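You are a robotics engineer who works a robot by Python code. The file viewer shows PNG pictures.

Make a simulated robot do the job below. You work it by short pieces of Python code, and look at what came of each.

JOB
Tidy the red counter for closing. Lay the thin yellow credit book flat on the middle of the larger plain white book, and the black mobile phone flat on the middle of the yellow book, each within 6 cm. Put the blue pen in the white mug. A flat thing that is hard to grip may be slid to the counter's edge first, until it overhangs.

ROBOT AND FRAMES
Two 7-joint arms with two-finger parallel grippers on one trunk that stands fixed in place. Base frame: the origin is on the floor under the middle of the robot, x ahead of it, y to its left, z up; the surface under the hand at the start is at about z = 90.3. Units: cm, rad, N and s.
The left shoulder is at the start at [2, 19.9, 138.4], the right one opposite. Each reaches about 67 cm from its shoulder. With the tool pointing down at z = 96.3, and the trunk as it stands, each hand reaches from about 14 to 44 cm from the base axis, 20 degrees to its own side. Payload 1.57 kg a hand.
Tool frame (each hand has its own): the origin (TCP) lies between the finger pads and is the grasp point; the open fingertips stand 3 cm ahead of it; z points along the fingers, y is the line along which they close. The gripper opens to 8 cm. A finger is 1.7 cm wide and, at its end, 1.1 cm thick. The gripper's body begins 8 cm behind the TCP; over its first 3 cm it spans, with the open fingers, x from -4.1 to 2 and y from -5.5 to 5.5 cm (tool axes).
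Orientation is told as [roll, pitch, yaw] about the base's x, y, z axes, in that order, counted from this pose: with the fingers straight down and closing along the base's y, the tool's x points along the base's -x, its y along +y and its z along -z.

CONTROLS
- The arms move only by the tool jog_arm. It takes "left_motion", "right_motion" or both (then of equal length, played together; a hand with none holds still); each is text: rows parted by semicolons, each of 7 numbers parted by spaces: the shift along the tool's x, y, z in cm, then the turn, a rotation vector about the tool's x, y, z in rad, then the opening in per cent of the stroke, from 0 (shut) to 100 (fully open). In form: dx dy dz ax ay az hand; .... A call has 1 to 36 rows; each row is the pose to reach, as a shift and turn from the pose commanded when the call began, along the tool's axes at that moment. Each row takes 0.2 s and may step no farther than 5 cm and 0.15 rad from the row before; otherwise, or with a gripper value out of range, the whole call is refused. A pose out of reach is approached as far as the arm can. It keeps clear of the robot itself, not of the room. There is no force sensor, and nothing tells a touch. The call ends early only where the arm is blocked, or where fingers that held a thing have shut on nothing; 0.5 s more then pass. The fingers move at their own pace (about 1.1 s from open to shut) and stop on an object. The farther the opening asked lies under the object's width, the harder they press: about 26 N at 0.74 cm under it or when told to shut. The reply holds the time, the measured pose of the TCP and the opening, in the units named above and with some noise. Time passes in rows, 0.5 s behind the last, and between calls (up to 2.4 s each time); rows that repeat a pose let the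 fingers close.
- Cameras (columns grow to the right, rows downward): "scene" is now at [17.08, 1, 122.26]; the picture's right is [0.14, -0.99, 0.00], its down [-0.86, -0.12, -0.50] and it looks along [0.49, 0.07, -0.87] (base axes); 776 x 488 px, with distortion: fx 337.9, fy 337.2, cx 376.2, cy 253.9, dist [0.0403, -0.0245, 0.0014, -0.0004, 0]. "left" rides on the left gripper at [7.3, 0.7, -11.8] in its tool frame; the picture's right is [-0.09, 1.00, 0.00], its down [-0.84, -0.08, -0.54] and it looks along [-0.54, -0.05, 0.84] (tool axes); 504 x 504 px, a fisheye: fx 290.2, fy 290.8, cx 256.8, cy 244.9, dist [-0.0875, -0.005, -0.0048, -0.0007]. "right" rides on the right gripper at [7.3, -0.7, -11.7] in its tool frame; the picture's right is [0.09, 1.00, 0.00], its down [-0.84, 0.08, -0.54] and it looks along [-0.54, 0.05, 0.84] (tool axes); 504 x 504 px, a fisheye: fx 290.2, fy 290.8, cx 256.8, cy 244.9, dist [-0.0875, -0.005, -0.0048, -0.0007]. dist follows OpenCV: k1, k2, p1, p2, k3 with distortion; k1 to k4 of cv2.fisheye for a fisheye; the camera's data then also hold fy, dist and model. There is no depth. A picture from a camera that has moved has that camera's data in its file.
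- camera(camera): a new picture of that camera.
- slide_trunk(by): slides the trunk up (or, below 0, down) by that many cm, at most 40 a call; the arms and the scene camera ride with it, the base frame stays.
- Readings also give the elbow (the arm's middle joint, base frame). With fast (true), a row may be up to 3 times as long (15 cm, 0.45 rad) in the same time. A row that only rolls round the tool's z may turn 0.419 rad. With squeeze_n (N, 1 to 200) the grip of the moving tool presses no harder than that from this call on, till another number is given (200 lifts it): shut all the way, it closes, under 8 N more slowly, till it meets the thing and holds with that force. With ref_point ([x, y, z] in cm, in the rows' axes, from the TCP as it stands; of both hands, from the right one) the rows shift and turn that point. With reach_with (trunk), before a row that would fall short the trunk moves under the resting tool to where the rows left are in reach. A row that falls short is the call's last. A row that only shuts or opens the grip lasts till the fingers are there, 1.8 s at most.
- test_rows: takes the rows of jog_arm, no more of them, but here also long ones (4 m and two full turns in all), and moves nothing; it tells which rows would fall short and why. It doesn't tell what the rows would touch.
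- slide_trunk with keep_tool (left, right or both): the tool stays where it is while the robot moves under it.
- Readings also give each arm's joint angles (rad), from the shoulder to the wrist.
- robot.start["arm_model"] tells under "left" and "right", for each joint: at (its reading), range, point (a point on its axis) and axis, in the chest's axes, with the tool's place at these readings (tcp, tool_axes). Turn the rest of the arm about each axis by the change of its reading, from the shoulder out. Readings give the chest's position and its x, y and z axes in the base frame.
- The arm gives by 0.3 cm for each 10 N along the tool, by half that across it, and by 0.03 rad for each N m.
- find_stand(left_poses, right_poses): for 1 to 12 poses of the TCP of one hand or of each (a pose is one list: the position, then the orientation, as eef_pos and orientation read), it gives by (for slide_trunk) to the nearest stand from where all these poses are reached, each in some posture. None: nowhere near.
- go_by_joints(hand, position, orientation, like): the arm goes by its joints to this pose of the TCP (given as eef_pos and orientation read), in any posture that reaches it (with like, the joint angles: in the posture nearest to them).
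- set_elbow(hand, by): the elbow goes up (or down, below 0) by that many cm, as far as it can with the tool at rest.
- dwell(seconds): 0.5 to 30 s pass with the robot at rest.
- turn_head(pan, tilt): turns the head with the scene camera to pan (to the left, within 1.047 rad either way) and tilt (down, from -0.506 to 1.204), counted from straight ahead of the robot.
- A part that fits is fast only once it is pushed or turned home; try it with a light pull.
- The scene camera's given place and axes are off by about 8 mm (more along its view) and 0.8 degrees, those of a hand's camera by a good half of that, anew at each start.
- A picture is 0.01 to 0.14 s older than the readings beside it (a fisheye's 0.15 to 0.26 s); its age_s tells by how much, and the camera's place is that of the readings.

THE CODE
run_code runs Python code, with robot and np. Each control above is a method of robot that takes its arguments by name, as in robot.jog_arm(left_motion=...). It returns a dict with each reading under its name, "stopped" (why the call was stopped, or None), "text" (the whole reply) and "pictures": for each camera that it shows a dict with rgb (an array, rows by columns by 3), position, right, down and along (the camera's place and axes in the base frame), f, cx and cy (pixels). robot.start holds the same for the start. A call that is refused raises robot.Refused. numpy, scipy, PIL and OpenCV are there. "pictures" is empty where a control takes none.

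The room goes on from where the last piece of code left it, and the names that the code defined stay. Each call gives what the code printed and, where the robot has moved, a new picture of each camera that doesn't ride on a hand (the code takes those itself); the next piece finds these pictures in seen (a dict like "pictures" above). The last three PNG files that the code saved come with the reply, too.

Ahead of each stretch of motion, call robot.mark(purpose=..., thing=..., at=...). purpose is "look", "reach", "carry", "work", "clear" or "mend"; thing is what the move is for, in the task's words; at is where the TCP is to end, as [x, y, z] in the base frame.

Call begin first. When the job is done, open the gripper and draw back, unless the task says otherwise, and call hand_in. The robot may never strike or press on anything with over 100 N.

Request:
begin()

```text
The code runs in /workdir/runs/start0.
time_s: 0.0
left_eef_pos: [38.22, 13.56, 127.15]
left_orientation: [0.001, 0.0, 0.0]
left_width: 7.99
left_joint angles: [1.543, 0.463, -1.112, 1.442, 1.482, -2.011, 0.953]
left_elbow: [24.25, 28.66, 138.79]
right_eef_pos: [36.72, -16.44, 126.14]
right_orientation: [0.001, 0.003, 0.002]
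right_width: 8.0
right_joint angles: [1.522, 0.609, -1.134, 1.59, -1.606, 1.979, -2.176]
right_elbow: [23.02, -31.62, 138.43]
trunk travel left (down, up): [-75.9, 48.1]
chest position: [0.01, -0.12, 138.37]
chest axes: [[1.0, -0.0002, 0.0], [0.0002, 1.0, 0.0], [0.0, 0.0, 1.0]]
head pan, tilt: [0.14, 1.051]
at 0 s; pictures: scene
```

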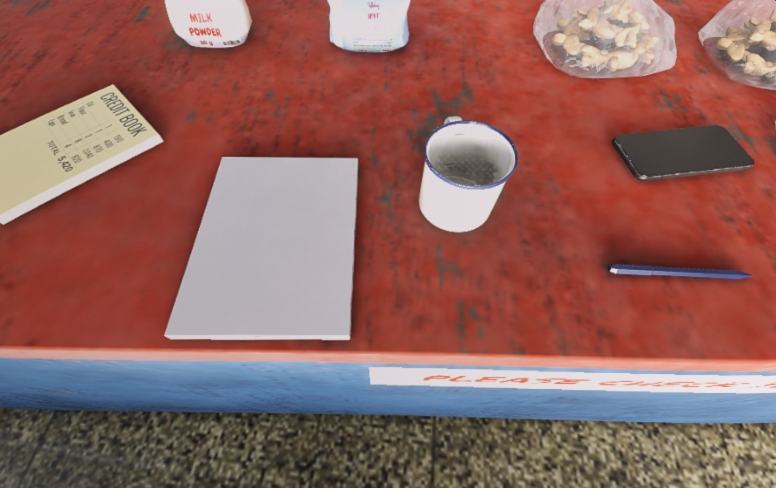

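```python
import cv2, json
from PIL import Image
print(robot.start.keys())
for k,v in robot.start.items():
    if k not in ('pictures',): print(k, v)
p=robot.start['pictures']['scene']
print({k:v for k,v in p.items() if k!='rgb'})
S0=p
L0=robot.camera(camera='left'); R0=robot.camera(camera='right')
print(L0['text'])
L0=L0['pictures']['left']; R0=R0['pictures']['right']
print({k:v for k,v in L0.items() if k!='rgb'})
Image.fromarray(S0['rgb']).resize((1552,976),Image.LANCZOS).save('s0.png')
Image.fromarray(L0['rgb']).resize((1008,1008),Image.LANCZOS).save('l0.png')
Image.fromarray(R0['rgb']).resize((1008,1008),Image.LANCZOS).save('r0.png')
```

```text
dict_keys(['stopped', 'text', 'time_s', 'left_eef_pos', 'left_orientation', 'left_width', 'left_joint angles', 'left_elbow', 'right_eef_pos', 'right_orientation', 'right_width', 'right_joint angles', 'right_elbow', 'trunk travel left (down, up)', 'chest position', 'chest axes', 'head pan, tilt', 'pictures', 'arm_model'])
stopped None
text time_s: 0.0
left_eef_pos: [38.22, 13.56, 127.15]
left_orientation: [0.001, 0.0, 0.0]
left_width: 7.99
left_joint angles: [1.543, 0.463, -1.112, 1.442, 1.482, -2.011, 0.953]
left_elbow: [24.25, 28.66, 138.79]
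right_eef_pos: [36.72, -16.44, 126.14]
right_orientation: [0.001, 0.003, 0.002]
right_width: 8.0
right_joint angles: [1.522, 0.609, -1.134, 1.59, -1.606, 1.979, -2.176]
right_elbow: [23.02, -31.62, 138.43]
trunk travel left (down, up): [-75.9, 48.1]
chest position: [0.01, -0.12, 138.37]
chest axes: [[1.0, -0.0002, 0.0], [0.0002, 1.0, 0.0], [0.0, 0.0, 1.0]]
head pan, tilt: [0.14, 1.051]
time_s 0.0
left_eef_pos [38.22, 13.56, 127.15]
left_orientation [0.001, 0.0, 0.0]
left_width 7.99
left_joint angles [1.543, 0.463, -1.112, 1.442, 1.482, -2.011, 0.953]
left_elbow [24.25, 28.66, 138.79]
right_eef_pos [36.72, -16.44, 126.14]
right_orientation [0.001, 0.003, 0.002]
right_width 8.0
right_joint angles [1.522, 0.609, -1.134, 1.59, -1.606, 1.979, -2.176]
right_elbow [23.02, -31.62, 138.43]
trunk travel left (down, up) [-75.9, 48.1]
chest position [0.01, -0.12, 138.37]
chest axes [[1.0, -0.0002, 0.0], [0.0002, 1.0, 0.0], [0.0, 0.0, 1.0]]
head pan, tilt [0.14, 1.051]
arm_model {'left': {'at': [1.54252, 0.46269, -1.11125, 1.44234, 1.48178, -2.0101, 0.95365], 'range': [[-1.15192, 2.96706], [-0.40143, 2.56563], [-2.56563, 2.56563], [0.03491, 2.51327], [-2.86234, 2.86234], [-2.00713, 2.00713], [-3.00197, 3.00197]], 'point': [[2.0, 13.78, 0.0], [2.0, 19.89, 0.0], [8.42, 23.1, -0.18], [24.48, 28.47, 0.53], [30.36, 24.68, 3.32], [38.23, 13.6, 9.71], [38.22, 13.6, 4.21]], 'axis': [[0.0, -1.0, 0.0], [0.0282, 0.0, 0.9996], [-0.8945, -0.4464, 0.0253], [0.1726, -0.3969, -0.9015], [-0.5237, 0.7382, -0.4252], [-0.8156, -0.5786, 0.0], [0.0, -0.0001, 1.0]], 'slides': [False, False, False, False, False, False, False], 'tcp': [38.22, 13.6, -11.29], 'tool_axes': [[-1.0, 0.0002, 0.0], [0.0002, 1.0, 0.0001], [0.0, 0.0001, -1.0]]}, 'right': {'at': [1.5228, 0.60947, -1.13516, 1.59069, -1.60518, 1.97903,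 -2.17573], 'range': [[-1.15192, 2.96706], [-0.40143, 2.56563], [-2.56563, 2.56563], [0.03491, 2.51327], [-2.86234, 2.86234], [-2.00713, 2.00713], [-3.00197, 3.00197]], 'point': [[2.0, -13.78, 0.0], [2.0, -19.89, 0.0], [7.88, -24.0, -0.28], [23.0, -31.64, 0.1], [28.87, -27.77, 2.82], [36.71, -16.44, 8.79], [36.71, -16.44, 3.29]], 'axis': [[0.0, -1.0, 0.0], [-0.048, 0.0, -0.9988], [0.819, -0.5725, -0.0394], [-0.1978, -0.346, 0.9171], [0.5223, 0.7546, 0.3973], [-0.8222, 0.5692, -0.0001], [0.0003, 0.0003, -1.0]], 'slides': [False, False, False, False, False, False, False], 'tcp': [36.71, -16.43, -12.21], 'tool_axes': [[-1.0, 0.0005, -0.0003], [0.0005, 1.0, 0.0003], [0.0003, 0.0003, -1.0]]}}
{'position': array([ 17.08,   1.  , 122.26]), 'right': array([ 0.1395, -0.9902,  0.    ]), 'down': array([-0.8592, -0.1211, -0.4971]), 'along': array([ 0.4923,  0.0694, -0.8677]), 'f': 337.9, 'cx': 376.2, 'cy': 253.9, 'fy': 337.2, 'dist': array([ 0.0403, -0.0245,  0.0014, -0.0004,  0.    ]), 'model': 'radial', 'age_s': 0.093}
taken
{'position': array([ 30.8 ,  14.36, 138.73]), 'right': array([9.220e-02, 9.957e-01, 8.000e-04]), 'down': array([ 0.8366, -0.0779,  0.5422]), 'along': array([ 0.54  , -0.0494, -0.8403]), 'f': 290.2, 'cx': 256.8, 'cy': 244.9, 'fy': 290.8, 'dist': array([-0.0875, -0.005 , -0.0048, -0.0007]), 'model': 'fisheye', 'age_s': 0.236}
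at 0 s; pictures: s0.png, l0.png, r0.png
```

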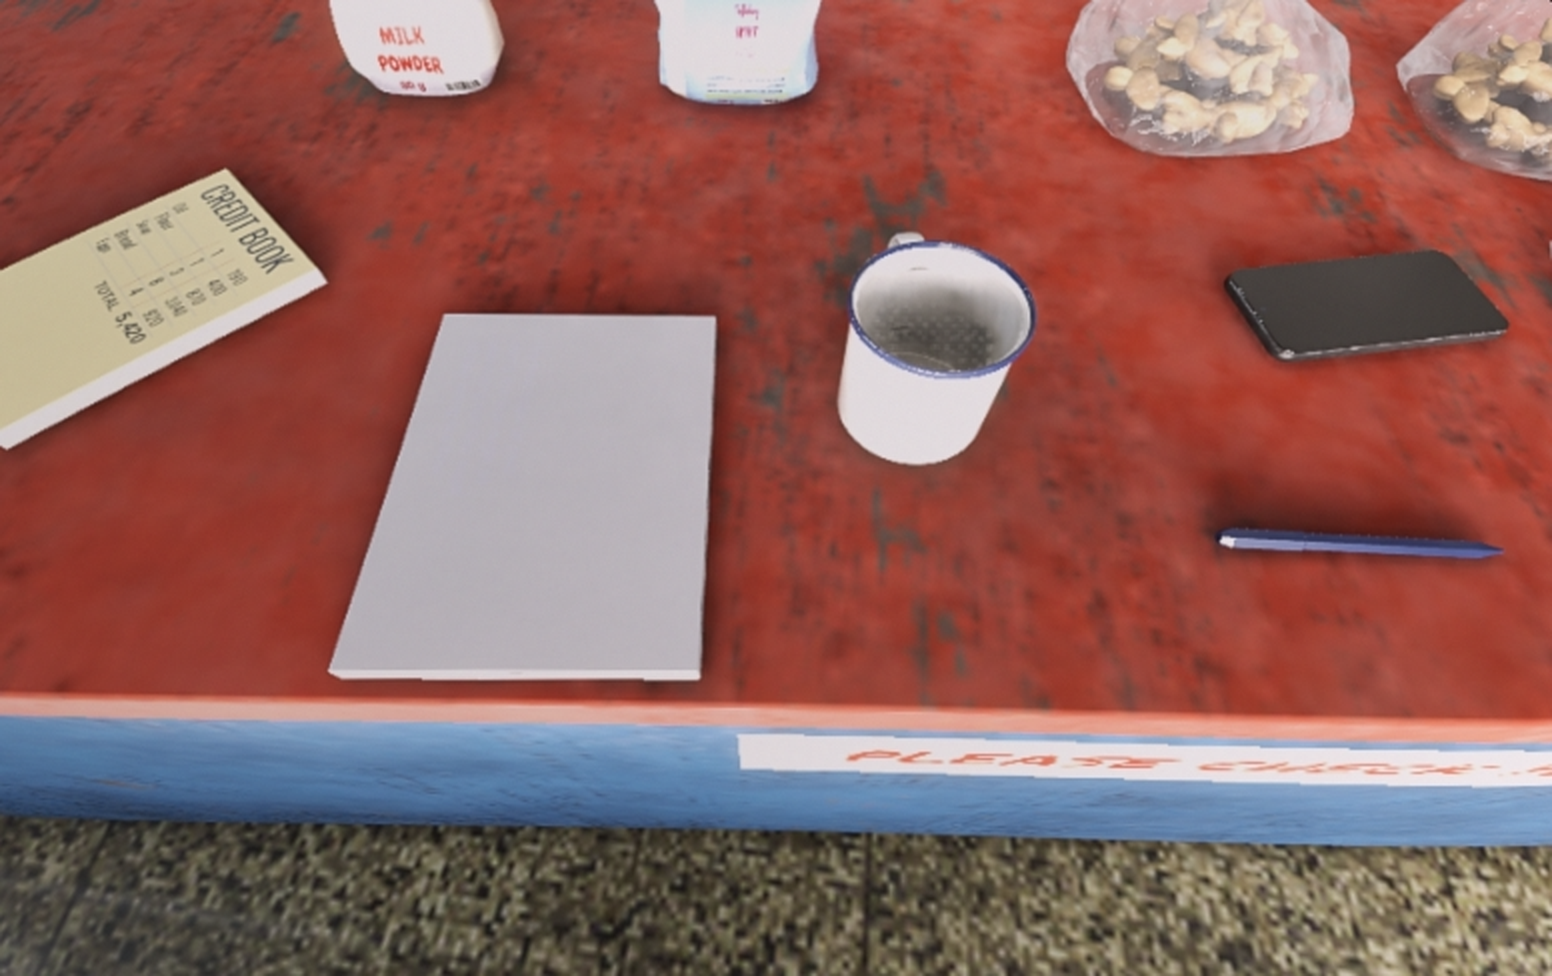

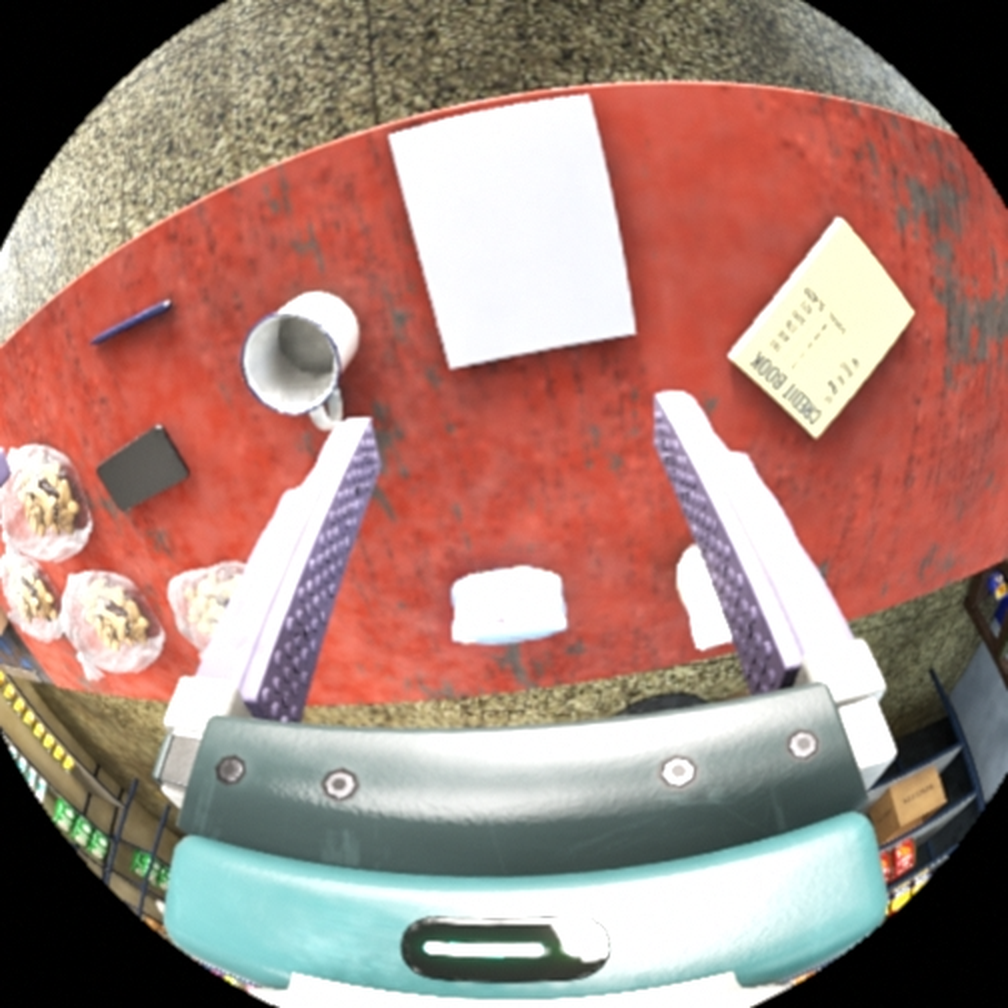

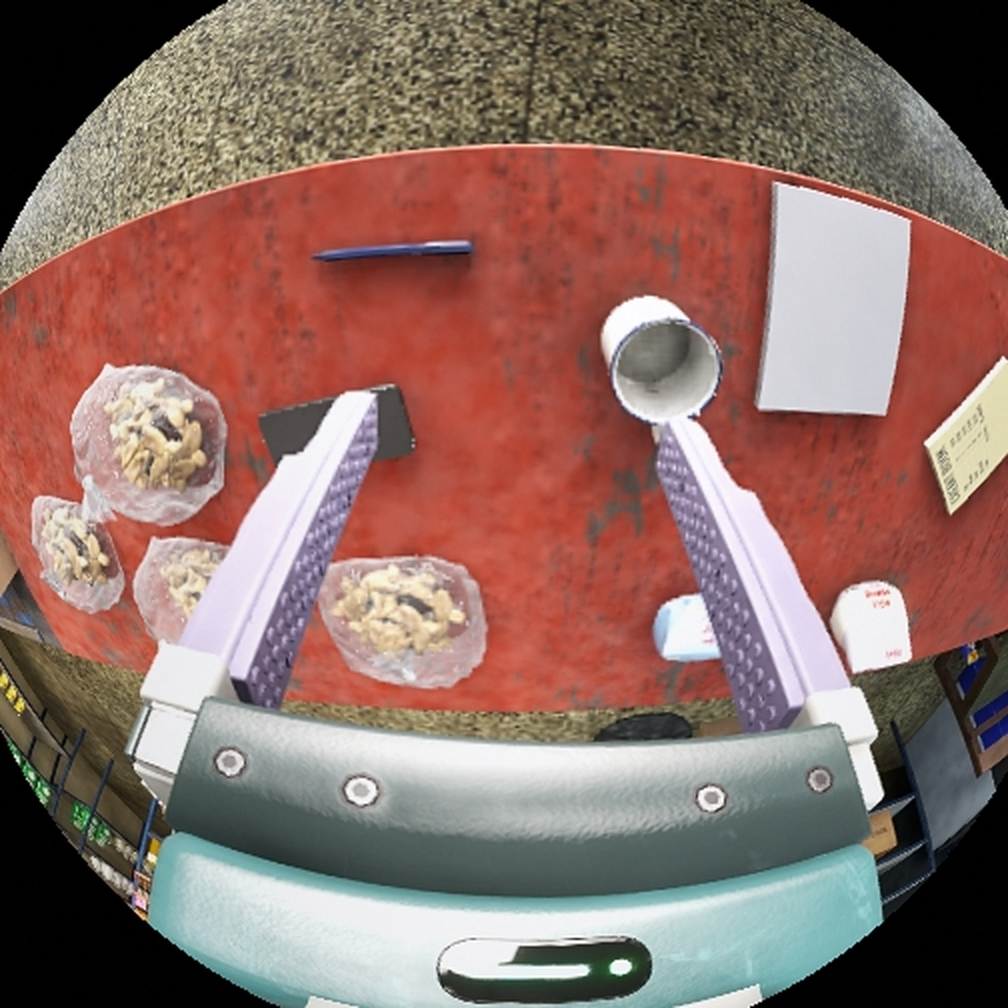

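```python
from scipy.spatial.transform import Rotation as Rot
def K_(p): return np.array([[p['f'],0,p['cx']],[0,p['fy'],p['cy']],[0,0,1.]])
def Rc(p): return np.stack([p['right'],p['down'],p['along']],1)
def ray(p,u,v):
    pts=np.array([[[u,v]]],float)
    if p['model']=='fisheye': n=cv2.fisheye.undistortPoints(pts,K_(p),np.array(p['dist'],float))[0,0]
    else: n=cv2.undistortPoints(pts,K_(p),np.array(p['dist'],float))[0,0]
    d=Rc(p)@np.array([n[0],n[1],1.]); return np.array(p['position'],float),d/np.linalg.norm(d)
def onz(p,u,v,z):
    o,d=ray(p,u,v); return o+d*(z-o[2])/d[2]
def proj(p,X):
    X=np.atleast_2d(np.array(X,float)); c=(X-p['position'])@Rc(p)
    if p['model']=='fisheye':
        r=np.hypot(c[:,0],c[:,1]); th=np.arctan2(r,c[:,2]); k=p['dist']
        td=th*(1+k[0]*th**2+k[1]*th**4+k[2]*th**6+k[3]*th**8)
        return np.stack([p['f']*td*c[:,0]/r+p['cx'],p['fy']*td*c[:,1]/r+p['cy']],1)
    return cv2.projectPoints(c.reshape(-1,1,3),np.zeros(3),np.zeros(3),K_(p),np.array(p['dist'],float))[0][:,0]
def tri(*obs):
    A=np.zeros((3,3));b=np.zeros(3);rs=[]
    for p,u,v in obs:
        o,d=ray(p,u,v);M=np.eye(3)-np.outer(d,d);A+=M;b+=M@o;rs.append((M,o))
    X=np.linalg.solve(A,b); return X.round(2),[round(np.linalg.norm(M@(X-o)),2) for M,o in rs]
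def crop(p,box,s,name,grid=10):
    from PIL import ImageDraw
    im=Image.fromarray(p['rgb']).crop(box).resize(((box[2]-box[0])*s,(box[3]-box[1])*s),Image.BICUBIC)
    d=ImageDraw.Draw(im)
    for x in range((box[0]+grid-1)//grid*grid,box[2],grid):
        X=(x+.5-box[0])*s; d.line([X,0,X,6],fill=(0,255,0)); d.text((X+2,6),str(x),fill=(0,255,0))
    for y in range((box[1]+grid-1)//grid*grid,box[3],grid):
        Y=(y+.5-box[1])*s; d.line([0,Y,6,Y],fill=(0,255,0)); d.text((8,Y-4),str(y),fill=(0,255,0))
    im.save(name)
h=lambda x:(x+.5)/2-.5
np.set_printoptions(precision=2,suppress=True)
print('white')
for s,l,r in [((443,314),(636,333),(886,415)),((716,317),(450,369),(758,408)),((700,671),(389,135),(776,182)),((329,668),(589,95),(911,221))]:
    print(tri((S0,h(s[0]),h(s[1])),(L0,h(l[0]),h(l[1])),(R0,h(r[0]),h(r[1]))), tri((L0,h(l[0]),h(l[1])),(R0,h(r[0]),h(r[1]))), onz(S0,h(s[0]),h(s[1]),92))
print('yellow')
for s,l,r in [((225,168),(816,438),(950,514)),((318,267),(731,356),(926,441))]:
    print(tri((S0,h(s[0]),h(s[1])),(L0,h(l[0]),h(l[1])),(R0,h(r[0]),h(r[1]))))
for l in [(816,438),(731,356),(841,217),(915,313)]: print(onz(L0,h(l[0]),h(l[1]),91.6))
print('edge')
for s in [(5,694),(400,698),(800,705),(1200,713),(1540,719)]: print(onz(S0,h(s[0]),h(s[1]),90.3))
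for l in [(100,266),(300,153),(650,83),(850,100),(940,128)]: print(onz(L0,h(l[0]),h(l[1]),90.3))
for l in [(100,237),(300,167),(540,145),(850,188)]: print(onz(R0,h(l[0]),h(l[1]),90.3))
print('phone')
for s in [(1224,272),(1444,249),(1513,325),(1281,354)]: print(onz(S0,h(s[0]),h(s[1]),91.1))
print('pen')
for s,l,r in [((1218,538),(171,303),(472,247)),((1502,551),(92,343),(312,257))]:
    print(tri((S0,h(s[0]),h(s[1])),(L0,h(l[0]),h(l[1])),(R0,h(r[0]),h(r[1]))),onz(S0,h(s[0]),h(s[1]),90.8),onz(R0,h(r[0]),h(r[1]),90.8))
crop(S0,(0,70,190,240),6,'a.png'); crop(S0,(590,110,776,300),6,'b.png'); crop(L0,(350,95,470,230),8,'c.png')
```

```text
white
(array([45.66, 23.81, 91.91]), [np.float64(0.51), np.float64(0.47), np.float64(0.05)]) (array([45.66, 23.34, 92.46]), [np.float64(0.13), np.float64(0.13)]) [45.21 24.1  92.  ]
(array([47.78,  7.42, 91.76]), [np.float64(0.23), np.float64(0.31), np.float64(0.13)]) (array([47.74,  7.28, 92.02]), [np.float64(0.19), np.float64(0.19)]) [47.38  7.56 92.  ]
(array([26.03,  4.74, 91.14]), [np.float64(0.27), np.float64(0.34), np.float64(0.18)]) (array([26.19,  4.71, 91.59]), [np.float64(0.19), np.float64(0.19)]) [25.51  4.6  92.  ]
(array([24.02, 21.26, 91.54]), [np.float64(0.53), np.float64(0.55), np.float64(0.17)]) (array([24.35, 20.88, 92.21]), [np.float64(0.22), np.float64(0.22)]) [23.42 21.11 92.  ]
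yellow
(array([56.86, 43.42, 92.23]), [np.float64(0.8), np.float64(0.63), np.float64(0.18)])
(array([47.92, 32.55, 92.06]), [np.float64(0.59), np.float64(0.45), np.float64(0.44)])
[57.58 43.28 91.6 ]
[48.5  32.53 91.6 ]
[34.1  44.34 91.6 ]
[43.06 55.33 91.6 ]
edge
[20.53 36.65 90.3 ]
[22.86 18.37 90.3 ]
[25.05 -0.09 90.3 ]
[ 27.36 -18.27  90.3 ]
[ 29.26 -33.85  90.3 ]
[ 29.43 -29.97  90.3 ]
[25.94 -3.63 90.3 ]
[22.91 26.48 90.3 ]
[20.46 47.84 90.3 ]
[18.78 62.95 90.3 ]
[ 32.55 -60.35  90.3 ]
[ 29.18 -35.46  90.3 ]
[ 27.1  -15.42  90.3 ]
[23.6  13.63 90.3 ]
phone
[ 56.77 -24.53  91.1 ]
[ 61.26 -39.71  91.1 ]
[ 54.53 -41.61  91.1 ]
[ 49.86 -26.49  91.1 ]
pen
(array([ 36.54, -20.15,  90.93]), [np.float64(0.29), np.float64(0.22), np.float64(0.11)]) [ 36.55 -20.54  90.8 ] [ 36.53 -20.05  90.8 ]
(array([ 37.56, -33.72,  91.2 ]), [np.float64(0.47), np.float64(0.42), np.float64(0.07)]) [ 37.85 -34.83  90.8 ] [ 37.6  -33.79  90.8 ]
at 0 s; pictures: a.png, b.png, c.png
```

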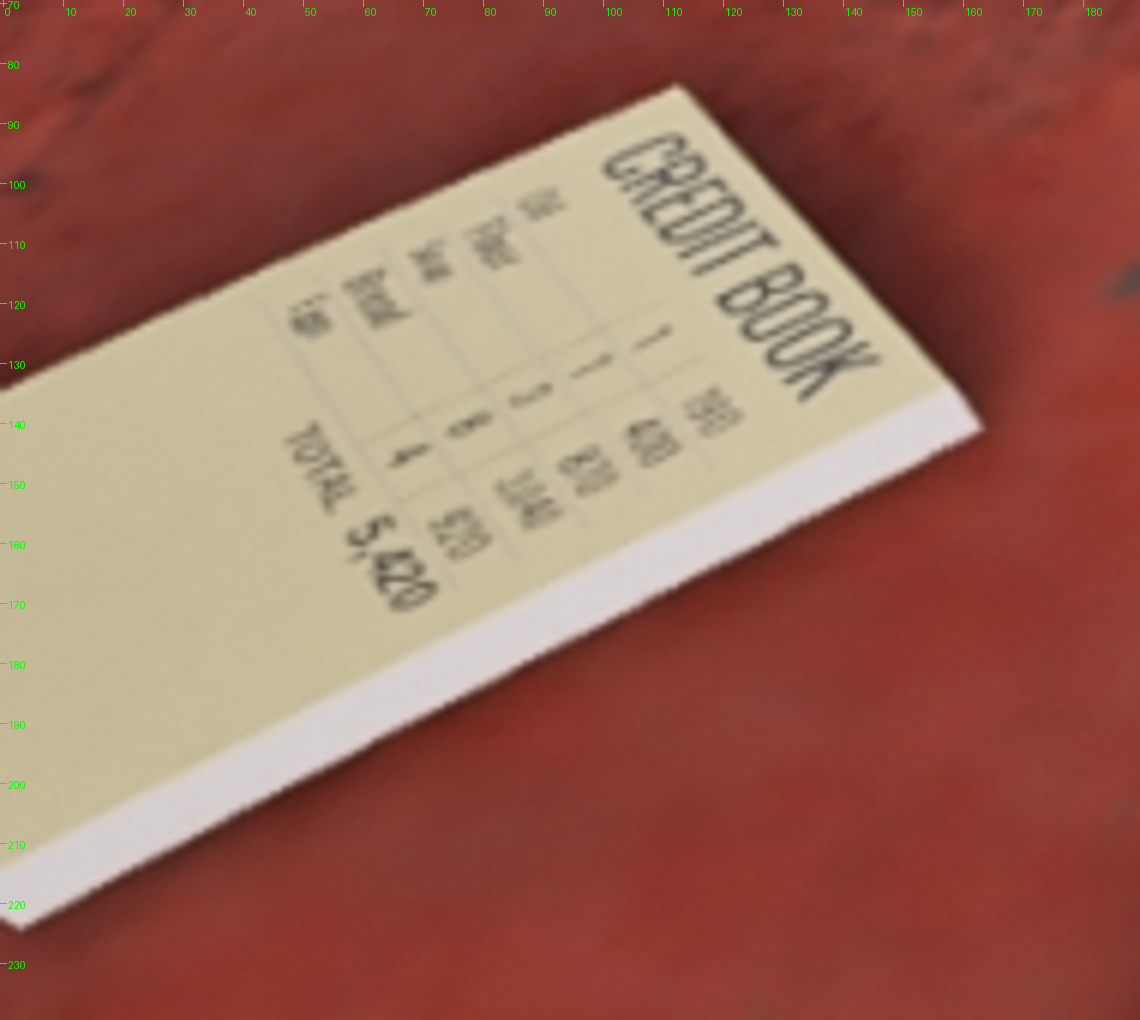

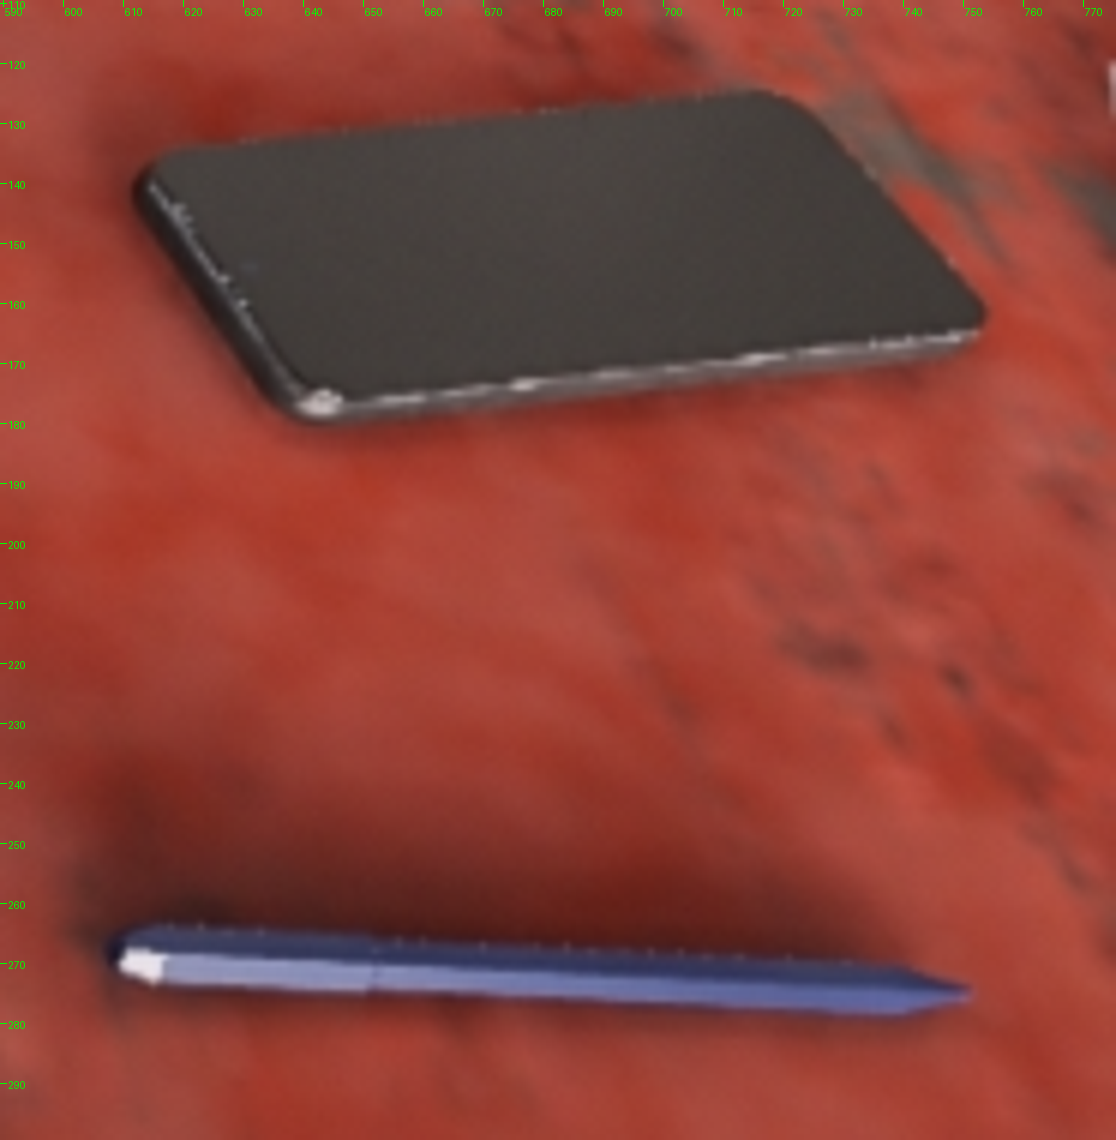

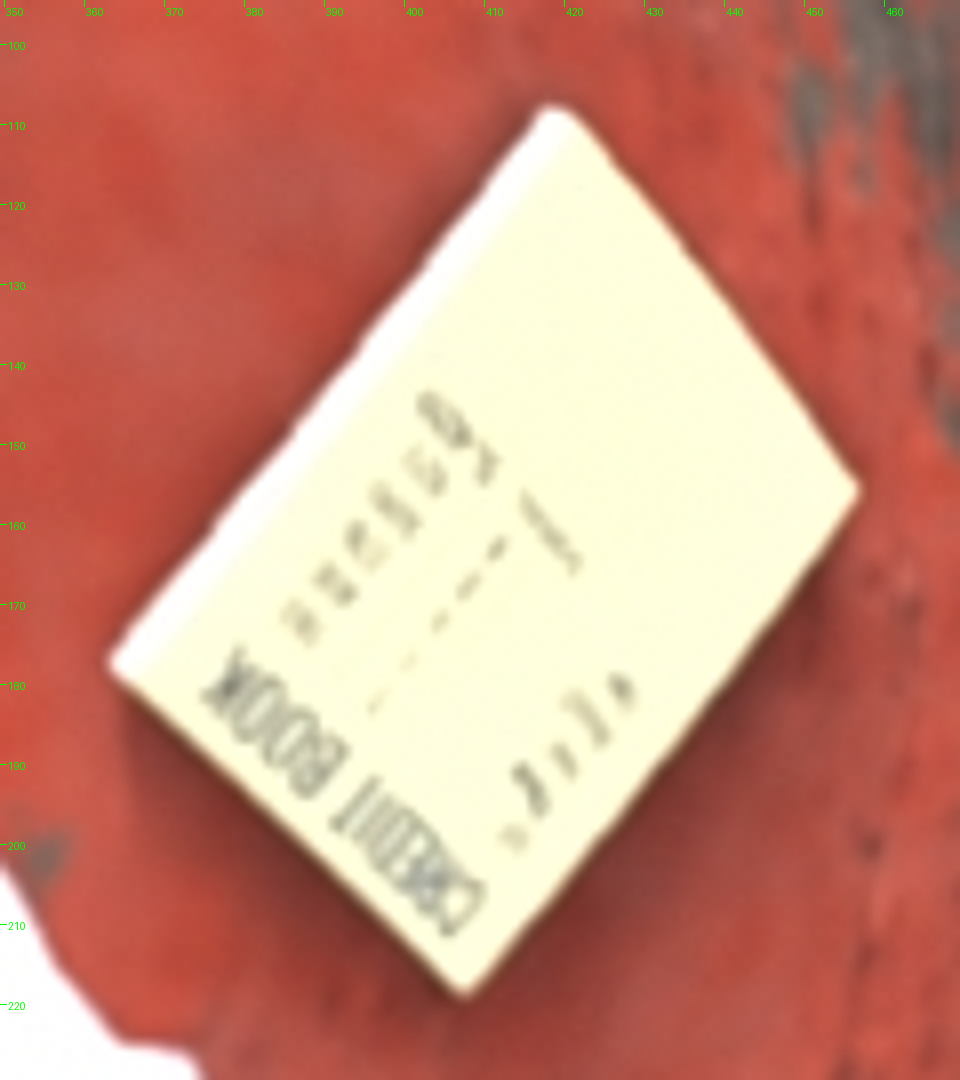

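```python
def rect(p,z,x0=10,x1=85,y0=-65,y1=70,s=8):
    xs=x1-np.arange(int((x1-x0)*s))/s; ys=y1-np.arange(int((y1-y0)*s))/s
    X,Y=np.meshgrid(xs,ys,indexing='ij'); P=np.stack([X.ravel(),Y.ravel(),np.full(X.size,z)],1)
    uv=proj(p,P); c=(P-p['position'])@Rc(p); th=np.arctan2(np.hypot(c[:,0],c[:,1]),c[:,2])
    uv[th>(1.05 if p['model']=='fisheye' else 0.98)]=-10
    m=uv.reshape(X.shape+(2,)).astype(np.float32)
    return cv2.remap(p['rgb'],m[...,0],m[...,1],cv2.INTER_CUBIC)
def rectsave(p,z,name,x0=10,x1=85,y0=-65,y1=70,s=8,g=5,polys=()):
    from PIL import ImageDraw
    im=Image.fromarray(rect(p,z,x0,x1,y0,y1,s)); d=ImageDraw.Draw(im,'RGBA')
    for x in range(int(np.ceil(x0/g)*g),int(x1)+1,g):
        d.line([0,(x1-x)*s,im.size[0],(x1-x)*s],fill=(0,255,0,70)); d.text((2,(x1-x)*s),str(x),fill=(0,255,255))
    for y in range(int(np.ceil(y0/g)*g),int(y1)+1,g):
        d.line([(y1-y)*s,0,(y1-y)*s,im.size[1]],fill=(0,255,0,70)); d.text(((y1-y)*s+2,2),str(y),fill=(0,255,255))
    for P in polys:
        q=[((y1-a[1])*s,(x1-a[0])*s) for a in P]; d.line(q+q[:1],fill=(0,0,255,255))
    im.save(name)
rectsave(S0,90.3,'a.png',s=10);rectsave(L0,90.3,'b.png',s=10);rectsave(R0,90.3,'c.png',s=10)
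```

```text
at 0 s; pictures: a.png, b.png, c.png
```

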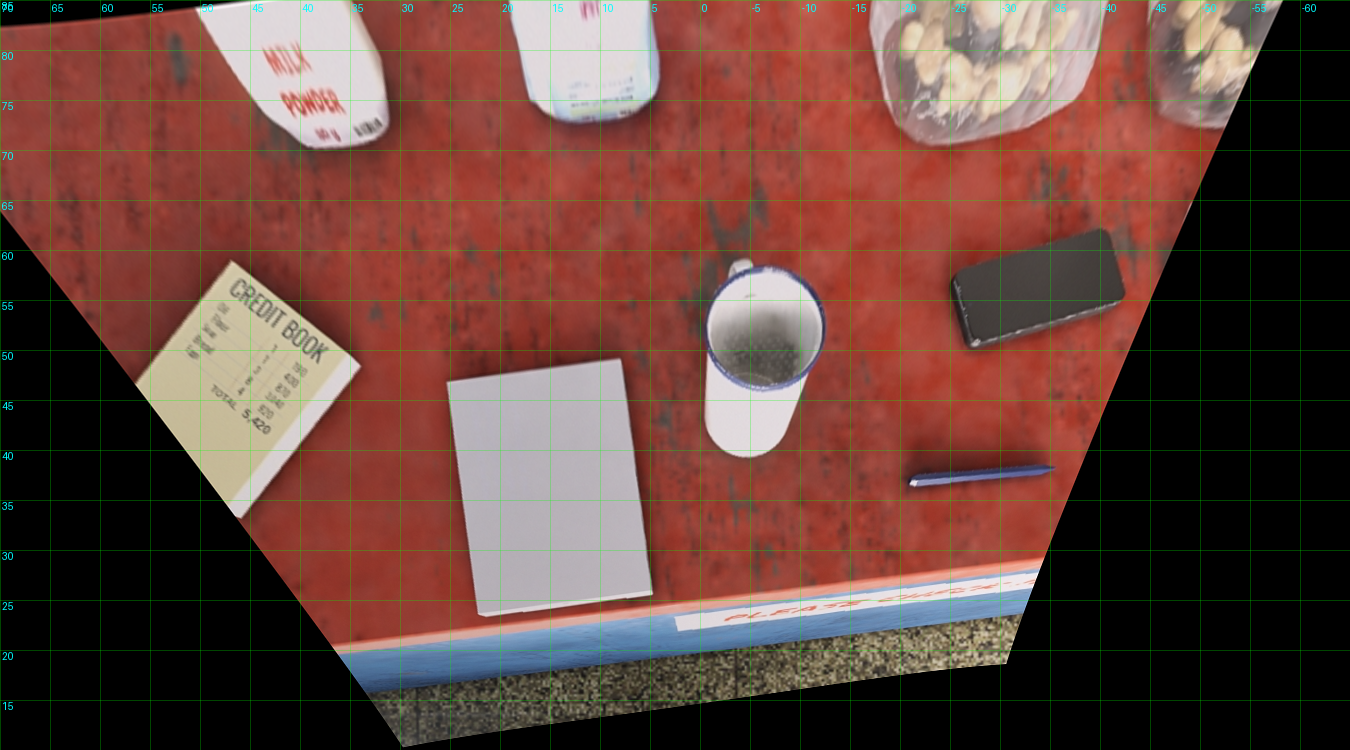

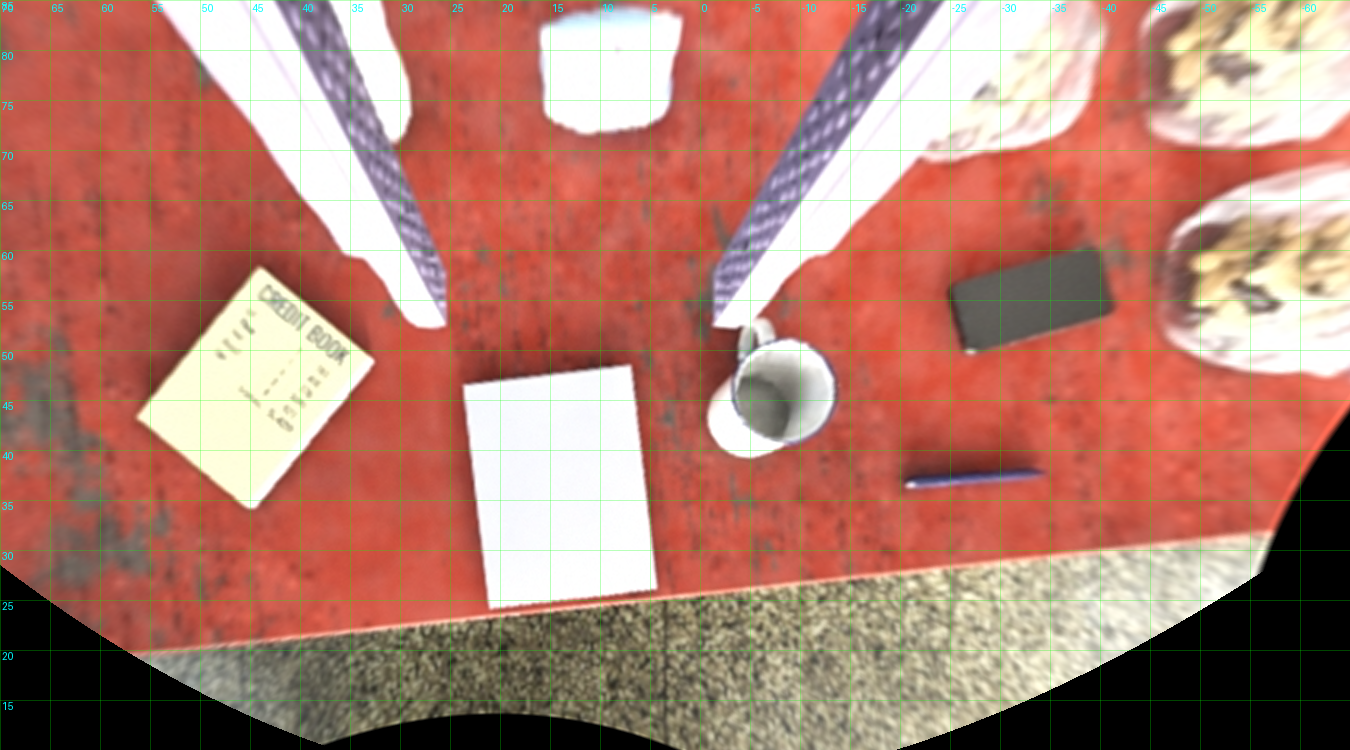

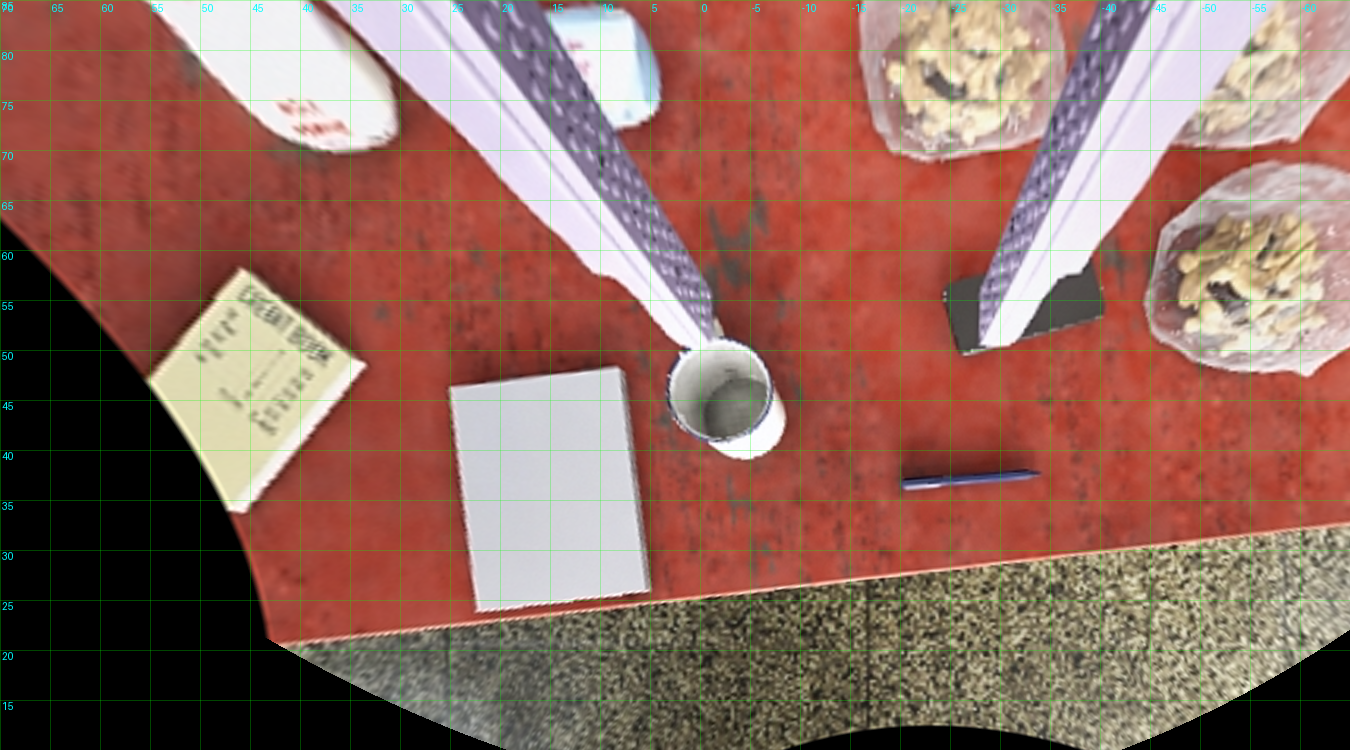

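```python
from scipy.optimize import least_squares
from scipy import ndimage as ndi
def rays_c(p,uv):
    pts=np.array(uv,float).reshape(-1,1,2)
    if p['model']=='fisheye': n=cv2.fisheye.undistortPoints(pts,K_(p),np.array(p['dist'],float))[:,0]
    else: n=cv2.undistortPoints(pts,K_(p),np.array(p['dist'],float))[:,0]
    d=np.c_[n,np.ones(len(n))]; return d/np.linalg.norm(d,axis=1)[:,None]
CAL={'scene':np.zeros(6),'left':np.zeros(6),'right':np.zeros(6)}; ZT=90.3
def cor(p,c=None):
    c=CAL[p['cam']] if c is None else c
    R=Rc(p); U,_,Vt=np.linalg.svd(R); R=U@Vt
    q=dict(p); q['position']=p['position']+R@c[:3]; R2=R@Rot.from_rotvec(c[3:]).as_matrix()
    q['right'],q['down'],q['along']=R2.T; return q
S0['cam']='scene';L0['cam']='left';R0['cam']='right'
def prep(p,s=6):
    im=rect(cor(p),ZT,15,85,-65,70,s).astype(np.float32)
    red=(im[...,0]>1.45*im[...,1])&(im[...,0]>1.45*im[...,2])&(im[...,0]>50)
    grey=(im.max(2)<150)&(im.max(2)>60)
    m=red|(ndi.binary_closing(red,iterations=6)&grey)
    m=ndi.binary_erosion(ndi.binary_closing(m,iterations=1),iterations=3)
    g=np.log(im[...,0]+10); g=ndi.gaussian_filter(g,1.0)-ndi.gaussian_filter(g*m,6)/(ndi.gaussian_filter(m*1.,6)+1e-3)
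    return g.astype(np.float32),m
def match(a,b,s=6,w=16,sr=12,thr=.7):
    ga,ma=prep(a,s);gb,mb=prep(b,s);out=[]
    for i in range(w+sr,ga.shape[0]-w-sr,16):
        for j in range(w+sr,ga.shape[1]-w-sr,16):
            if not(ma[i-w:i+w+1,j-w:j+w+1].all() and mb[i-w:i+w+1,j-w:j+w+1].all()): continue
            r=cv2.matchTemplate(gb[i-w-sr:i+w+sr+1,j-w-sr:j+w+sr+1],ga[i-w:i+w+1,j-w:j+w+1],cv2.TM_CCOEFF_NORMED)
            y,x=np.unravel_index(r.argmax(),r.shape)
            if r[y,x]<thr or min(x,y)==0 or max(x,y)==2*sr: continue
            dy=.5*(r[y-1,x]-r[y+1,x])/(r[y-1,x]-2*r[y,x]+r[y+1,x]);dx=.5*(r[y,x-1]-r[y,x+1])/(r[y,x-1]-2*r[y,x]+r[y,x+1])
            A=[85-i/s,70-j/s,ZT];B=[85-(i+y+dy-sr)/s,70-(j+x+dx-sr)/s,ZT]
            out.append(np.r_[proj(cor(a),A)[0],proj(cor(b),B)[0]])
    return np.array(out).reshape(-1,4)
PAIRS=[]
def addpair(a,b):
    m=match(a,b); print('matches',len(m))
    if len(m)>3: PAIRS.append((a,b,rays_c(a,m[:,:2]),rays_c(b,m[:,2:])))
def bundle(zs=0.3):
    global ZT
    names=['scene','left','right']
    def res(x,full=True):
        C={n:x[6*i:6*i+6] for i,n in enumerate(names)}; z=x[18]; r=[]
        for a,b,ra,rb in PAIRS:
            A=cor(a,C[a['cam']]);B=cor(b,C[b['cam']])
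            da=ra@Rc(A).T; db=rb@Rc(B).T
            ta=(z-A['position'][2])/da[:,2]; tb=(z-B['position'][2])/db[:,2]
            Pa=A['position']+da*ta[:,None];Pb=B['position']+db*tb[:,None]
            sg=np.sqrt((ta/da[:,2])**2+(tb/db[:,2])**2)/300*0.5+0.03
            r.append(((Pa-Pb)[:,:2]/sg[:,None]).ravel()*min(1,np.sqrt(30/len(ra))))
        if not full: return [np.sqrt(np.mean(q**2)) for q in r]
        r+=[C['scene']/np.r_[.5,.5,.9,[.009]*3],C['left']/np.r_[.3,.3,.5,[.006]*3],C['right']/np.r_[.3,.3,.5,[.006]*3],[(z-90.3)/zs]]
        return np.concatenate(r)
    s=least_squares(res,np.r_[CAL['scene'],CAL['left'],CAL['right'],ZT],loss='soft_l1',x_scale='jac')
    sd=np.sqrt(np.diag(np.linalg.inv(s.jac.T@s.jac)))
    for i,n in enumerate(names): CAL[n]=s.x[6*i:6*i+6]; print(n,CAL[n][:3],np.degrees(CAL[n][3:]),'sd',sd[6*i:6*i+3])
    ZT=s.x[18]; print('ZT',ZT,sd[18],np.round(res(s.x,False),2))
addpair(S0,L0);addpair(S0,R0);addpair(L0,R0);bundle()
PAIRS=[];addpair(S0,L0);addpair(S0,R0);addpair(L0,R0);bundle()
S,L,R=cor(S0),cor(L0),cor(R0)
print('white')
for s,l,r in [((443,314),(636,333),(886,415)),((716,317),(450,369),(759,410)),((700,671),(389,135),(778,182)),((329,668),(589,95),(911,221))]:
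    print(tri((S,h(s[0]),h(s[1])),(L,h(l[0]),h(l[1])),(R,h(r[0]),h(r[1]))))
print('yellow')
print(tri((S,112,82.5),(L,407.3,219),(R,h(950),h(514))))
print(tri((S,157.7,133),(L,367,181.5)),tri((S,163.5,141),(L,363,177.3)),tri((S,3,224.5),(L,418,107)))
print(onz(S,163.5,141,ZT),[onz(S,157.7,133,ZT+t) for t in (1.2,1.4,1.6)])
for l in [(407.3,219),(367,181.5),(421.5,109.5),(457,155.5)]: print(onz(L,*l,ZT+1.4))
print('white thick',onz(S,h(699),h(681),ZT),[onz(S,h(700),h(671),ZT+t) for t in (1.2,1.5,1.8)],onz(S,h(341),h(678),ZT),[onz(S,h(329),h(668),ZT+t) for t in (1.2,1.5,1.8)])
rectsave(S,ZT+.8,'a.png',45,65,-45,-20,40,1);rectsave(L,ZT+.8,'b.png',45,65,-45,-20,40,1);rectsave(R,ZT+.8,'c.png',45,65,-45,-20,40,1)
```

```text
matches 153
matches 222
matches 194
scene [ 0.09 -0.3   0.93] [-0.24  0.13  0.56] sd [0.23 0.25 0.33]
left [-0.05 -0.04 -0.39] [ 0.06  0.33 -0.06] sd [0.24 0.23 0.39]
right [ 0.06 -0.01 -0.03] [-0.06 -0.29 -0.11] sd [0.24 0.23 0.38]
ZT 90.2412438523626 0.28264334103257965 [0.09 0.07 0.17]
matches 205
matches 225
matches 193
scene [ 0.09 -0.29  0.92] [-0.25  0.12  0.56] sd [0.23 0.25 0.33]
left [-0.05 -0.04 -0.4 ] [ 0.08  0.34 -0.05] sd [0.24 0.23 0.39]
right [ 0.06 -0.01 -0.02] [-0.03 -0.27 -0.1 ] sd [0.24 0.23 0.38]
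ZT 90.24263156722827 0.28213760137106925 [0.06 0.06 0.06]
white
(array([45.89, 23.86, 91.42]), [np.float64(0.04), np.float64(0.01), np.float64(0.04)])
(array([47.94,  7.4 , 91.41]), [np.float64(0.11), np.float64(0.04), np.float64(0.1)])
(array([26.04,  4.71, 91.46]), [np.float64(0.13), np.float64(0.09), np.float64(0.08)])
(array([24.13, 21.15, 91.48]), [np.float64(0.09), np.float64(0.04), np.float64(0.05)])
yellow
(array([57.36, 43.65, 91.67]), [np.float64(0.07), np.float64(0.05), np.float64(0.12)])
(array([49.23, 33.6 , 91.01]), [np.float64(0.03), np.float64(0.03)]) (array([48.65, 32.99, 90.28]), [np.float64(0.02), np.float64(0.02)]) (array([33.72, 44.93, 90.42]), [np.float64(0.13), np.float64(0.13)])
[48.67 33.03 90.24] [array([48.76, 33.15, 91.44]), array([48.56, 32.94, 91.64]), array([48.35, 32.73, 91.84])]
[57.43 43.71 91.64]
[49.   33.32 91.64]
[33.92 45.11 91.64]
[42.55 55.86 91.64]
white thick [25.93  4.7  90.24] [array([26.07,  4.59, 91.44]), array([25.99,  4.56, 91.74]), array([25.91,  4.52, 92.04])] [24.03 21.13 90.24] [array([24.16, 21.08, 91.44]), array([24.1 , 20.88, 91.74]), array([24.03, 20.68, 92.04])]
at 0 s; pictures: a.png, b.png, c.png
```

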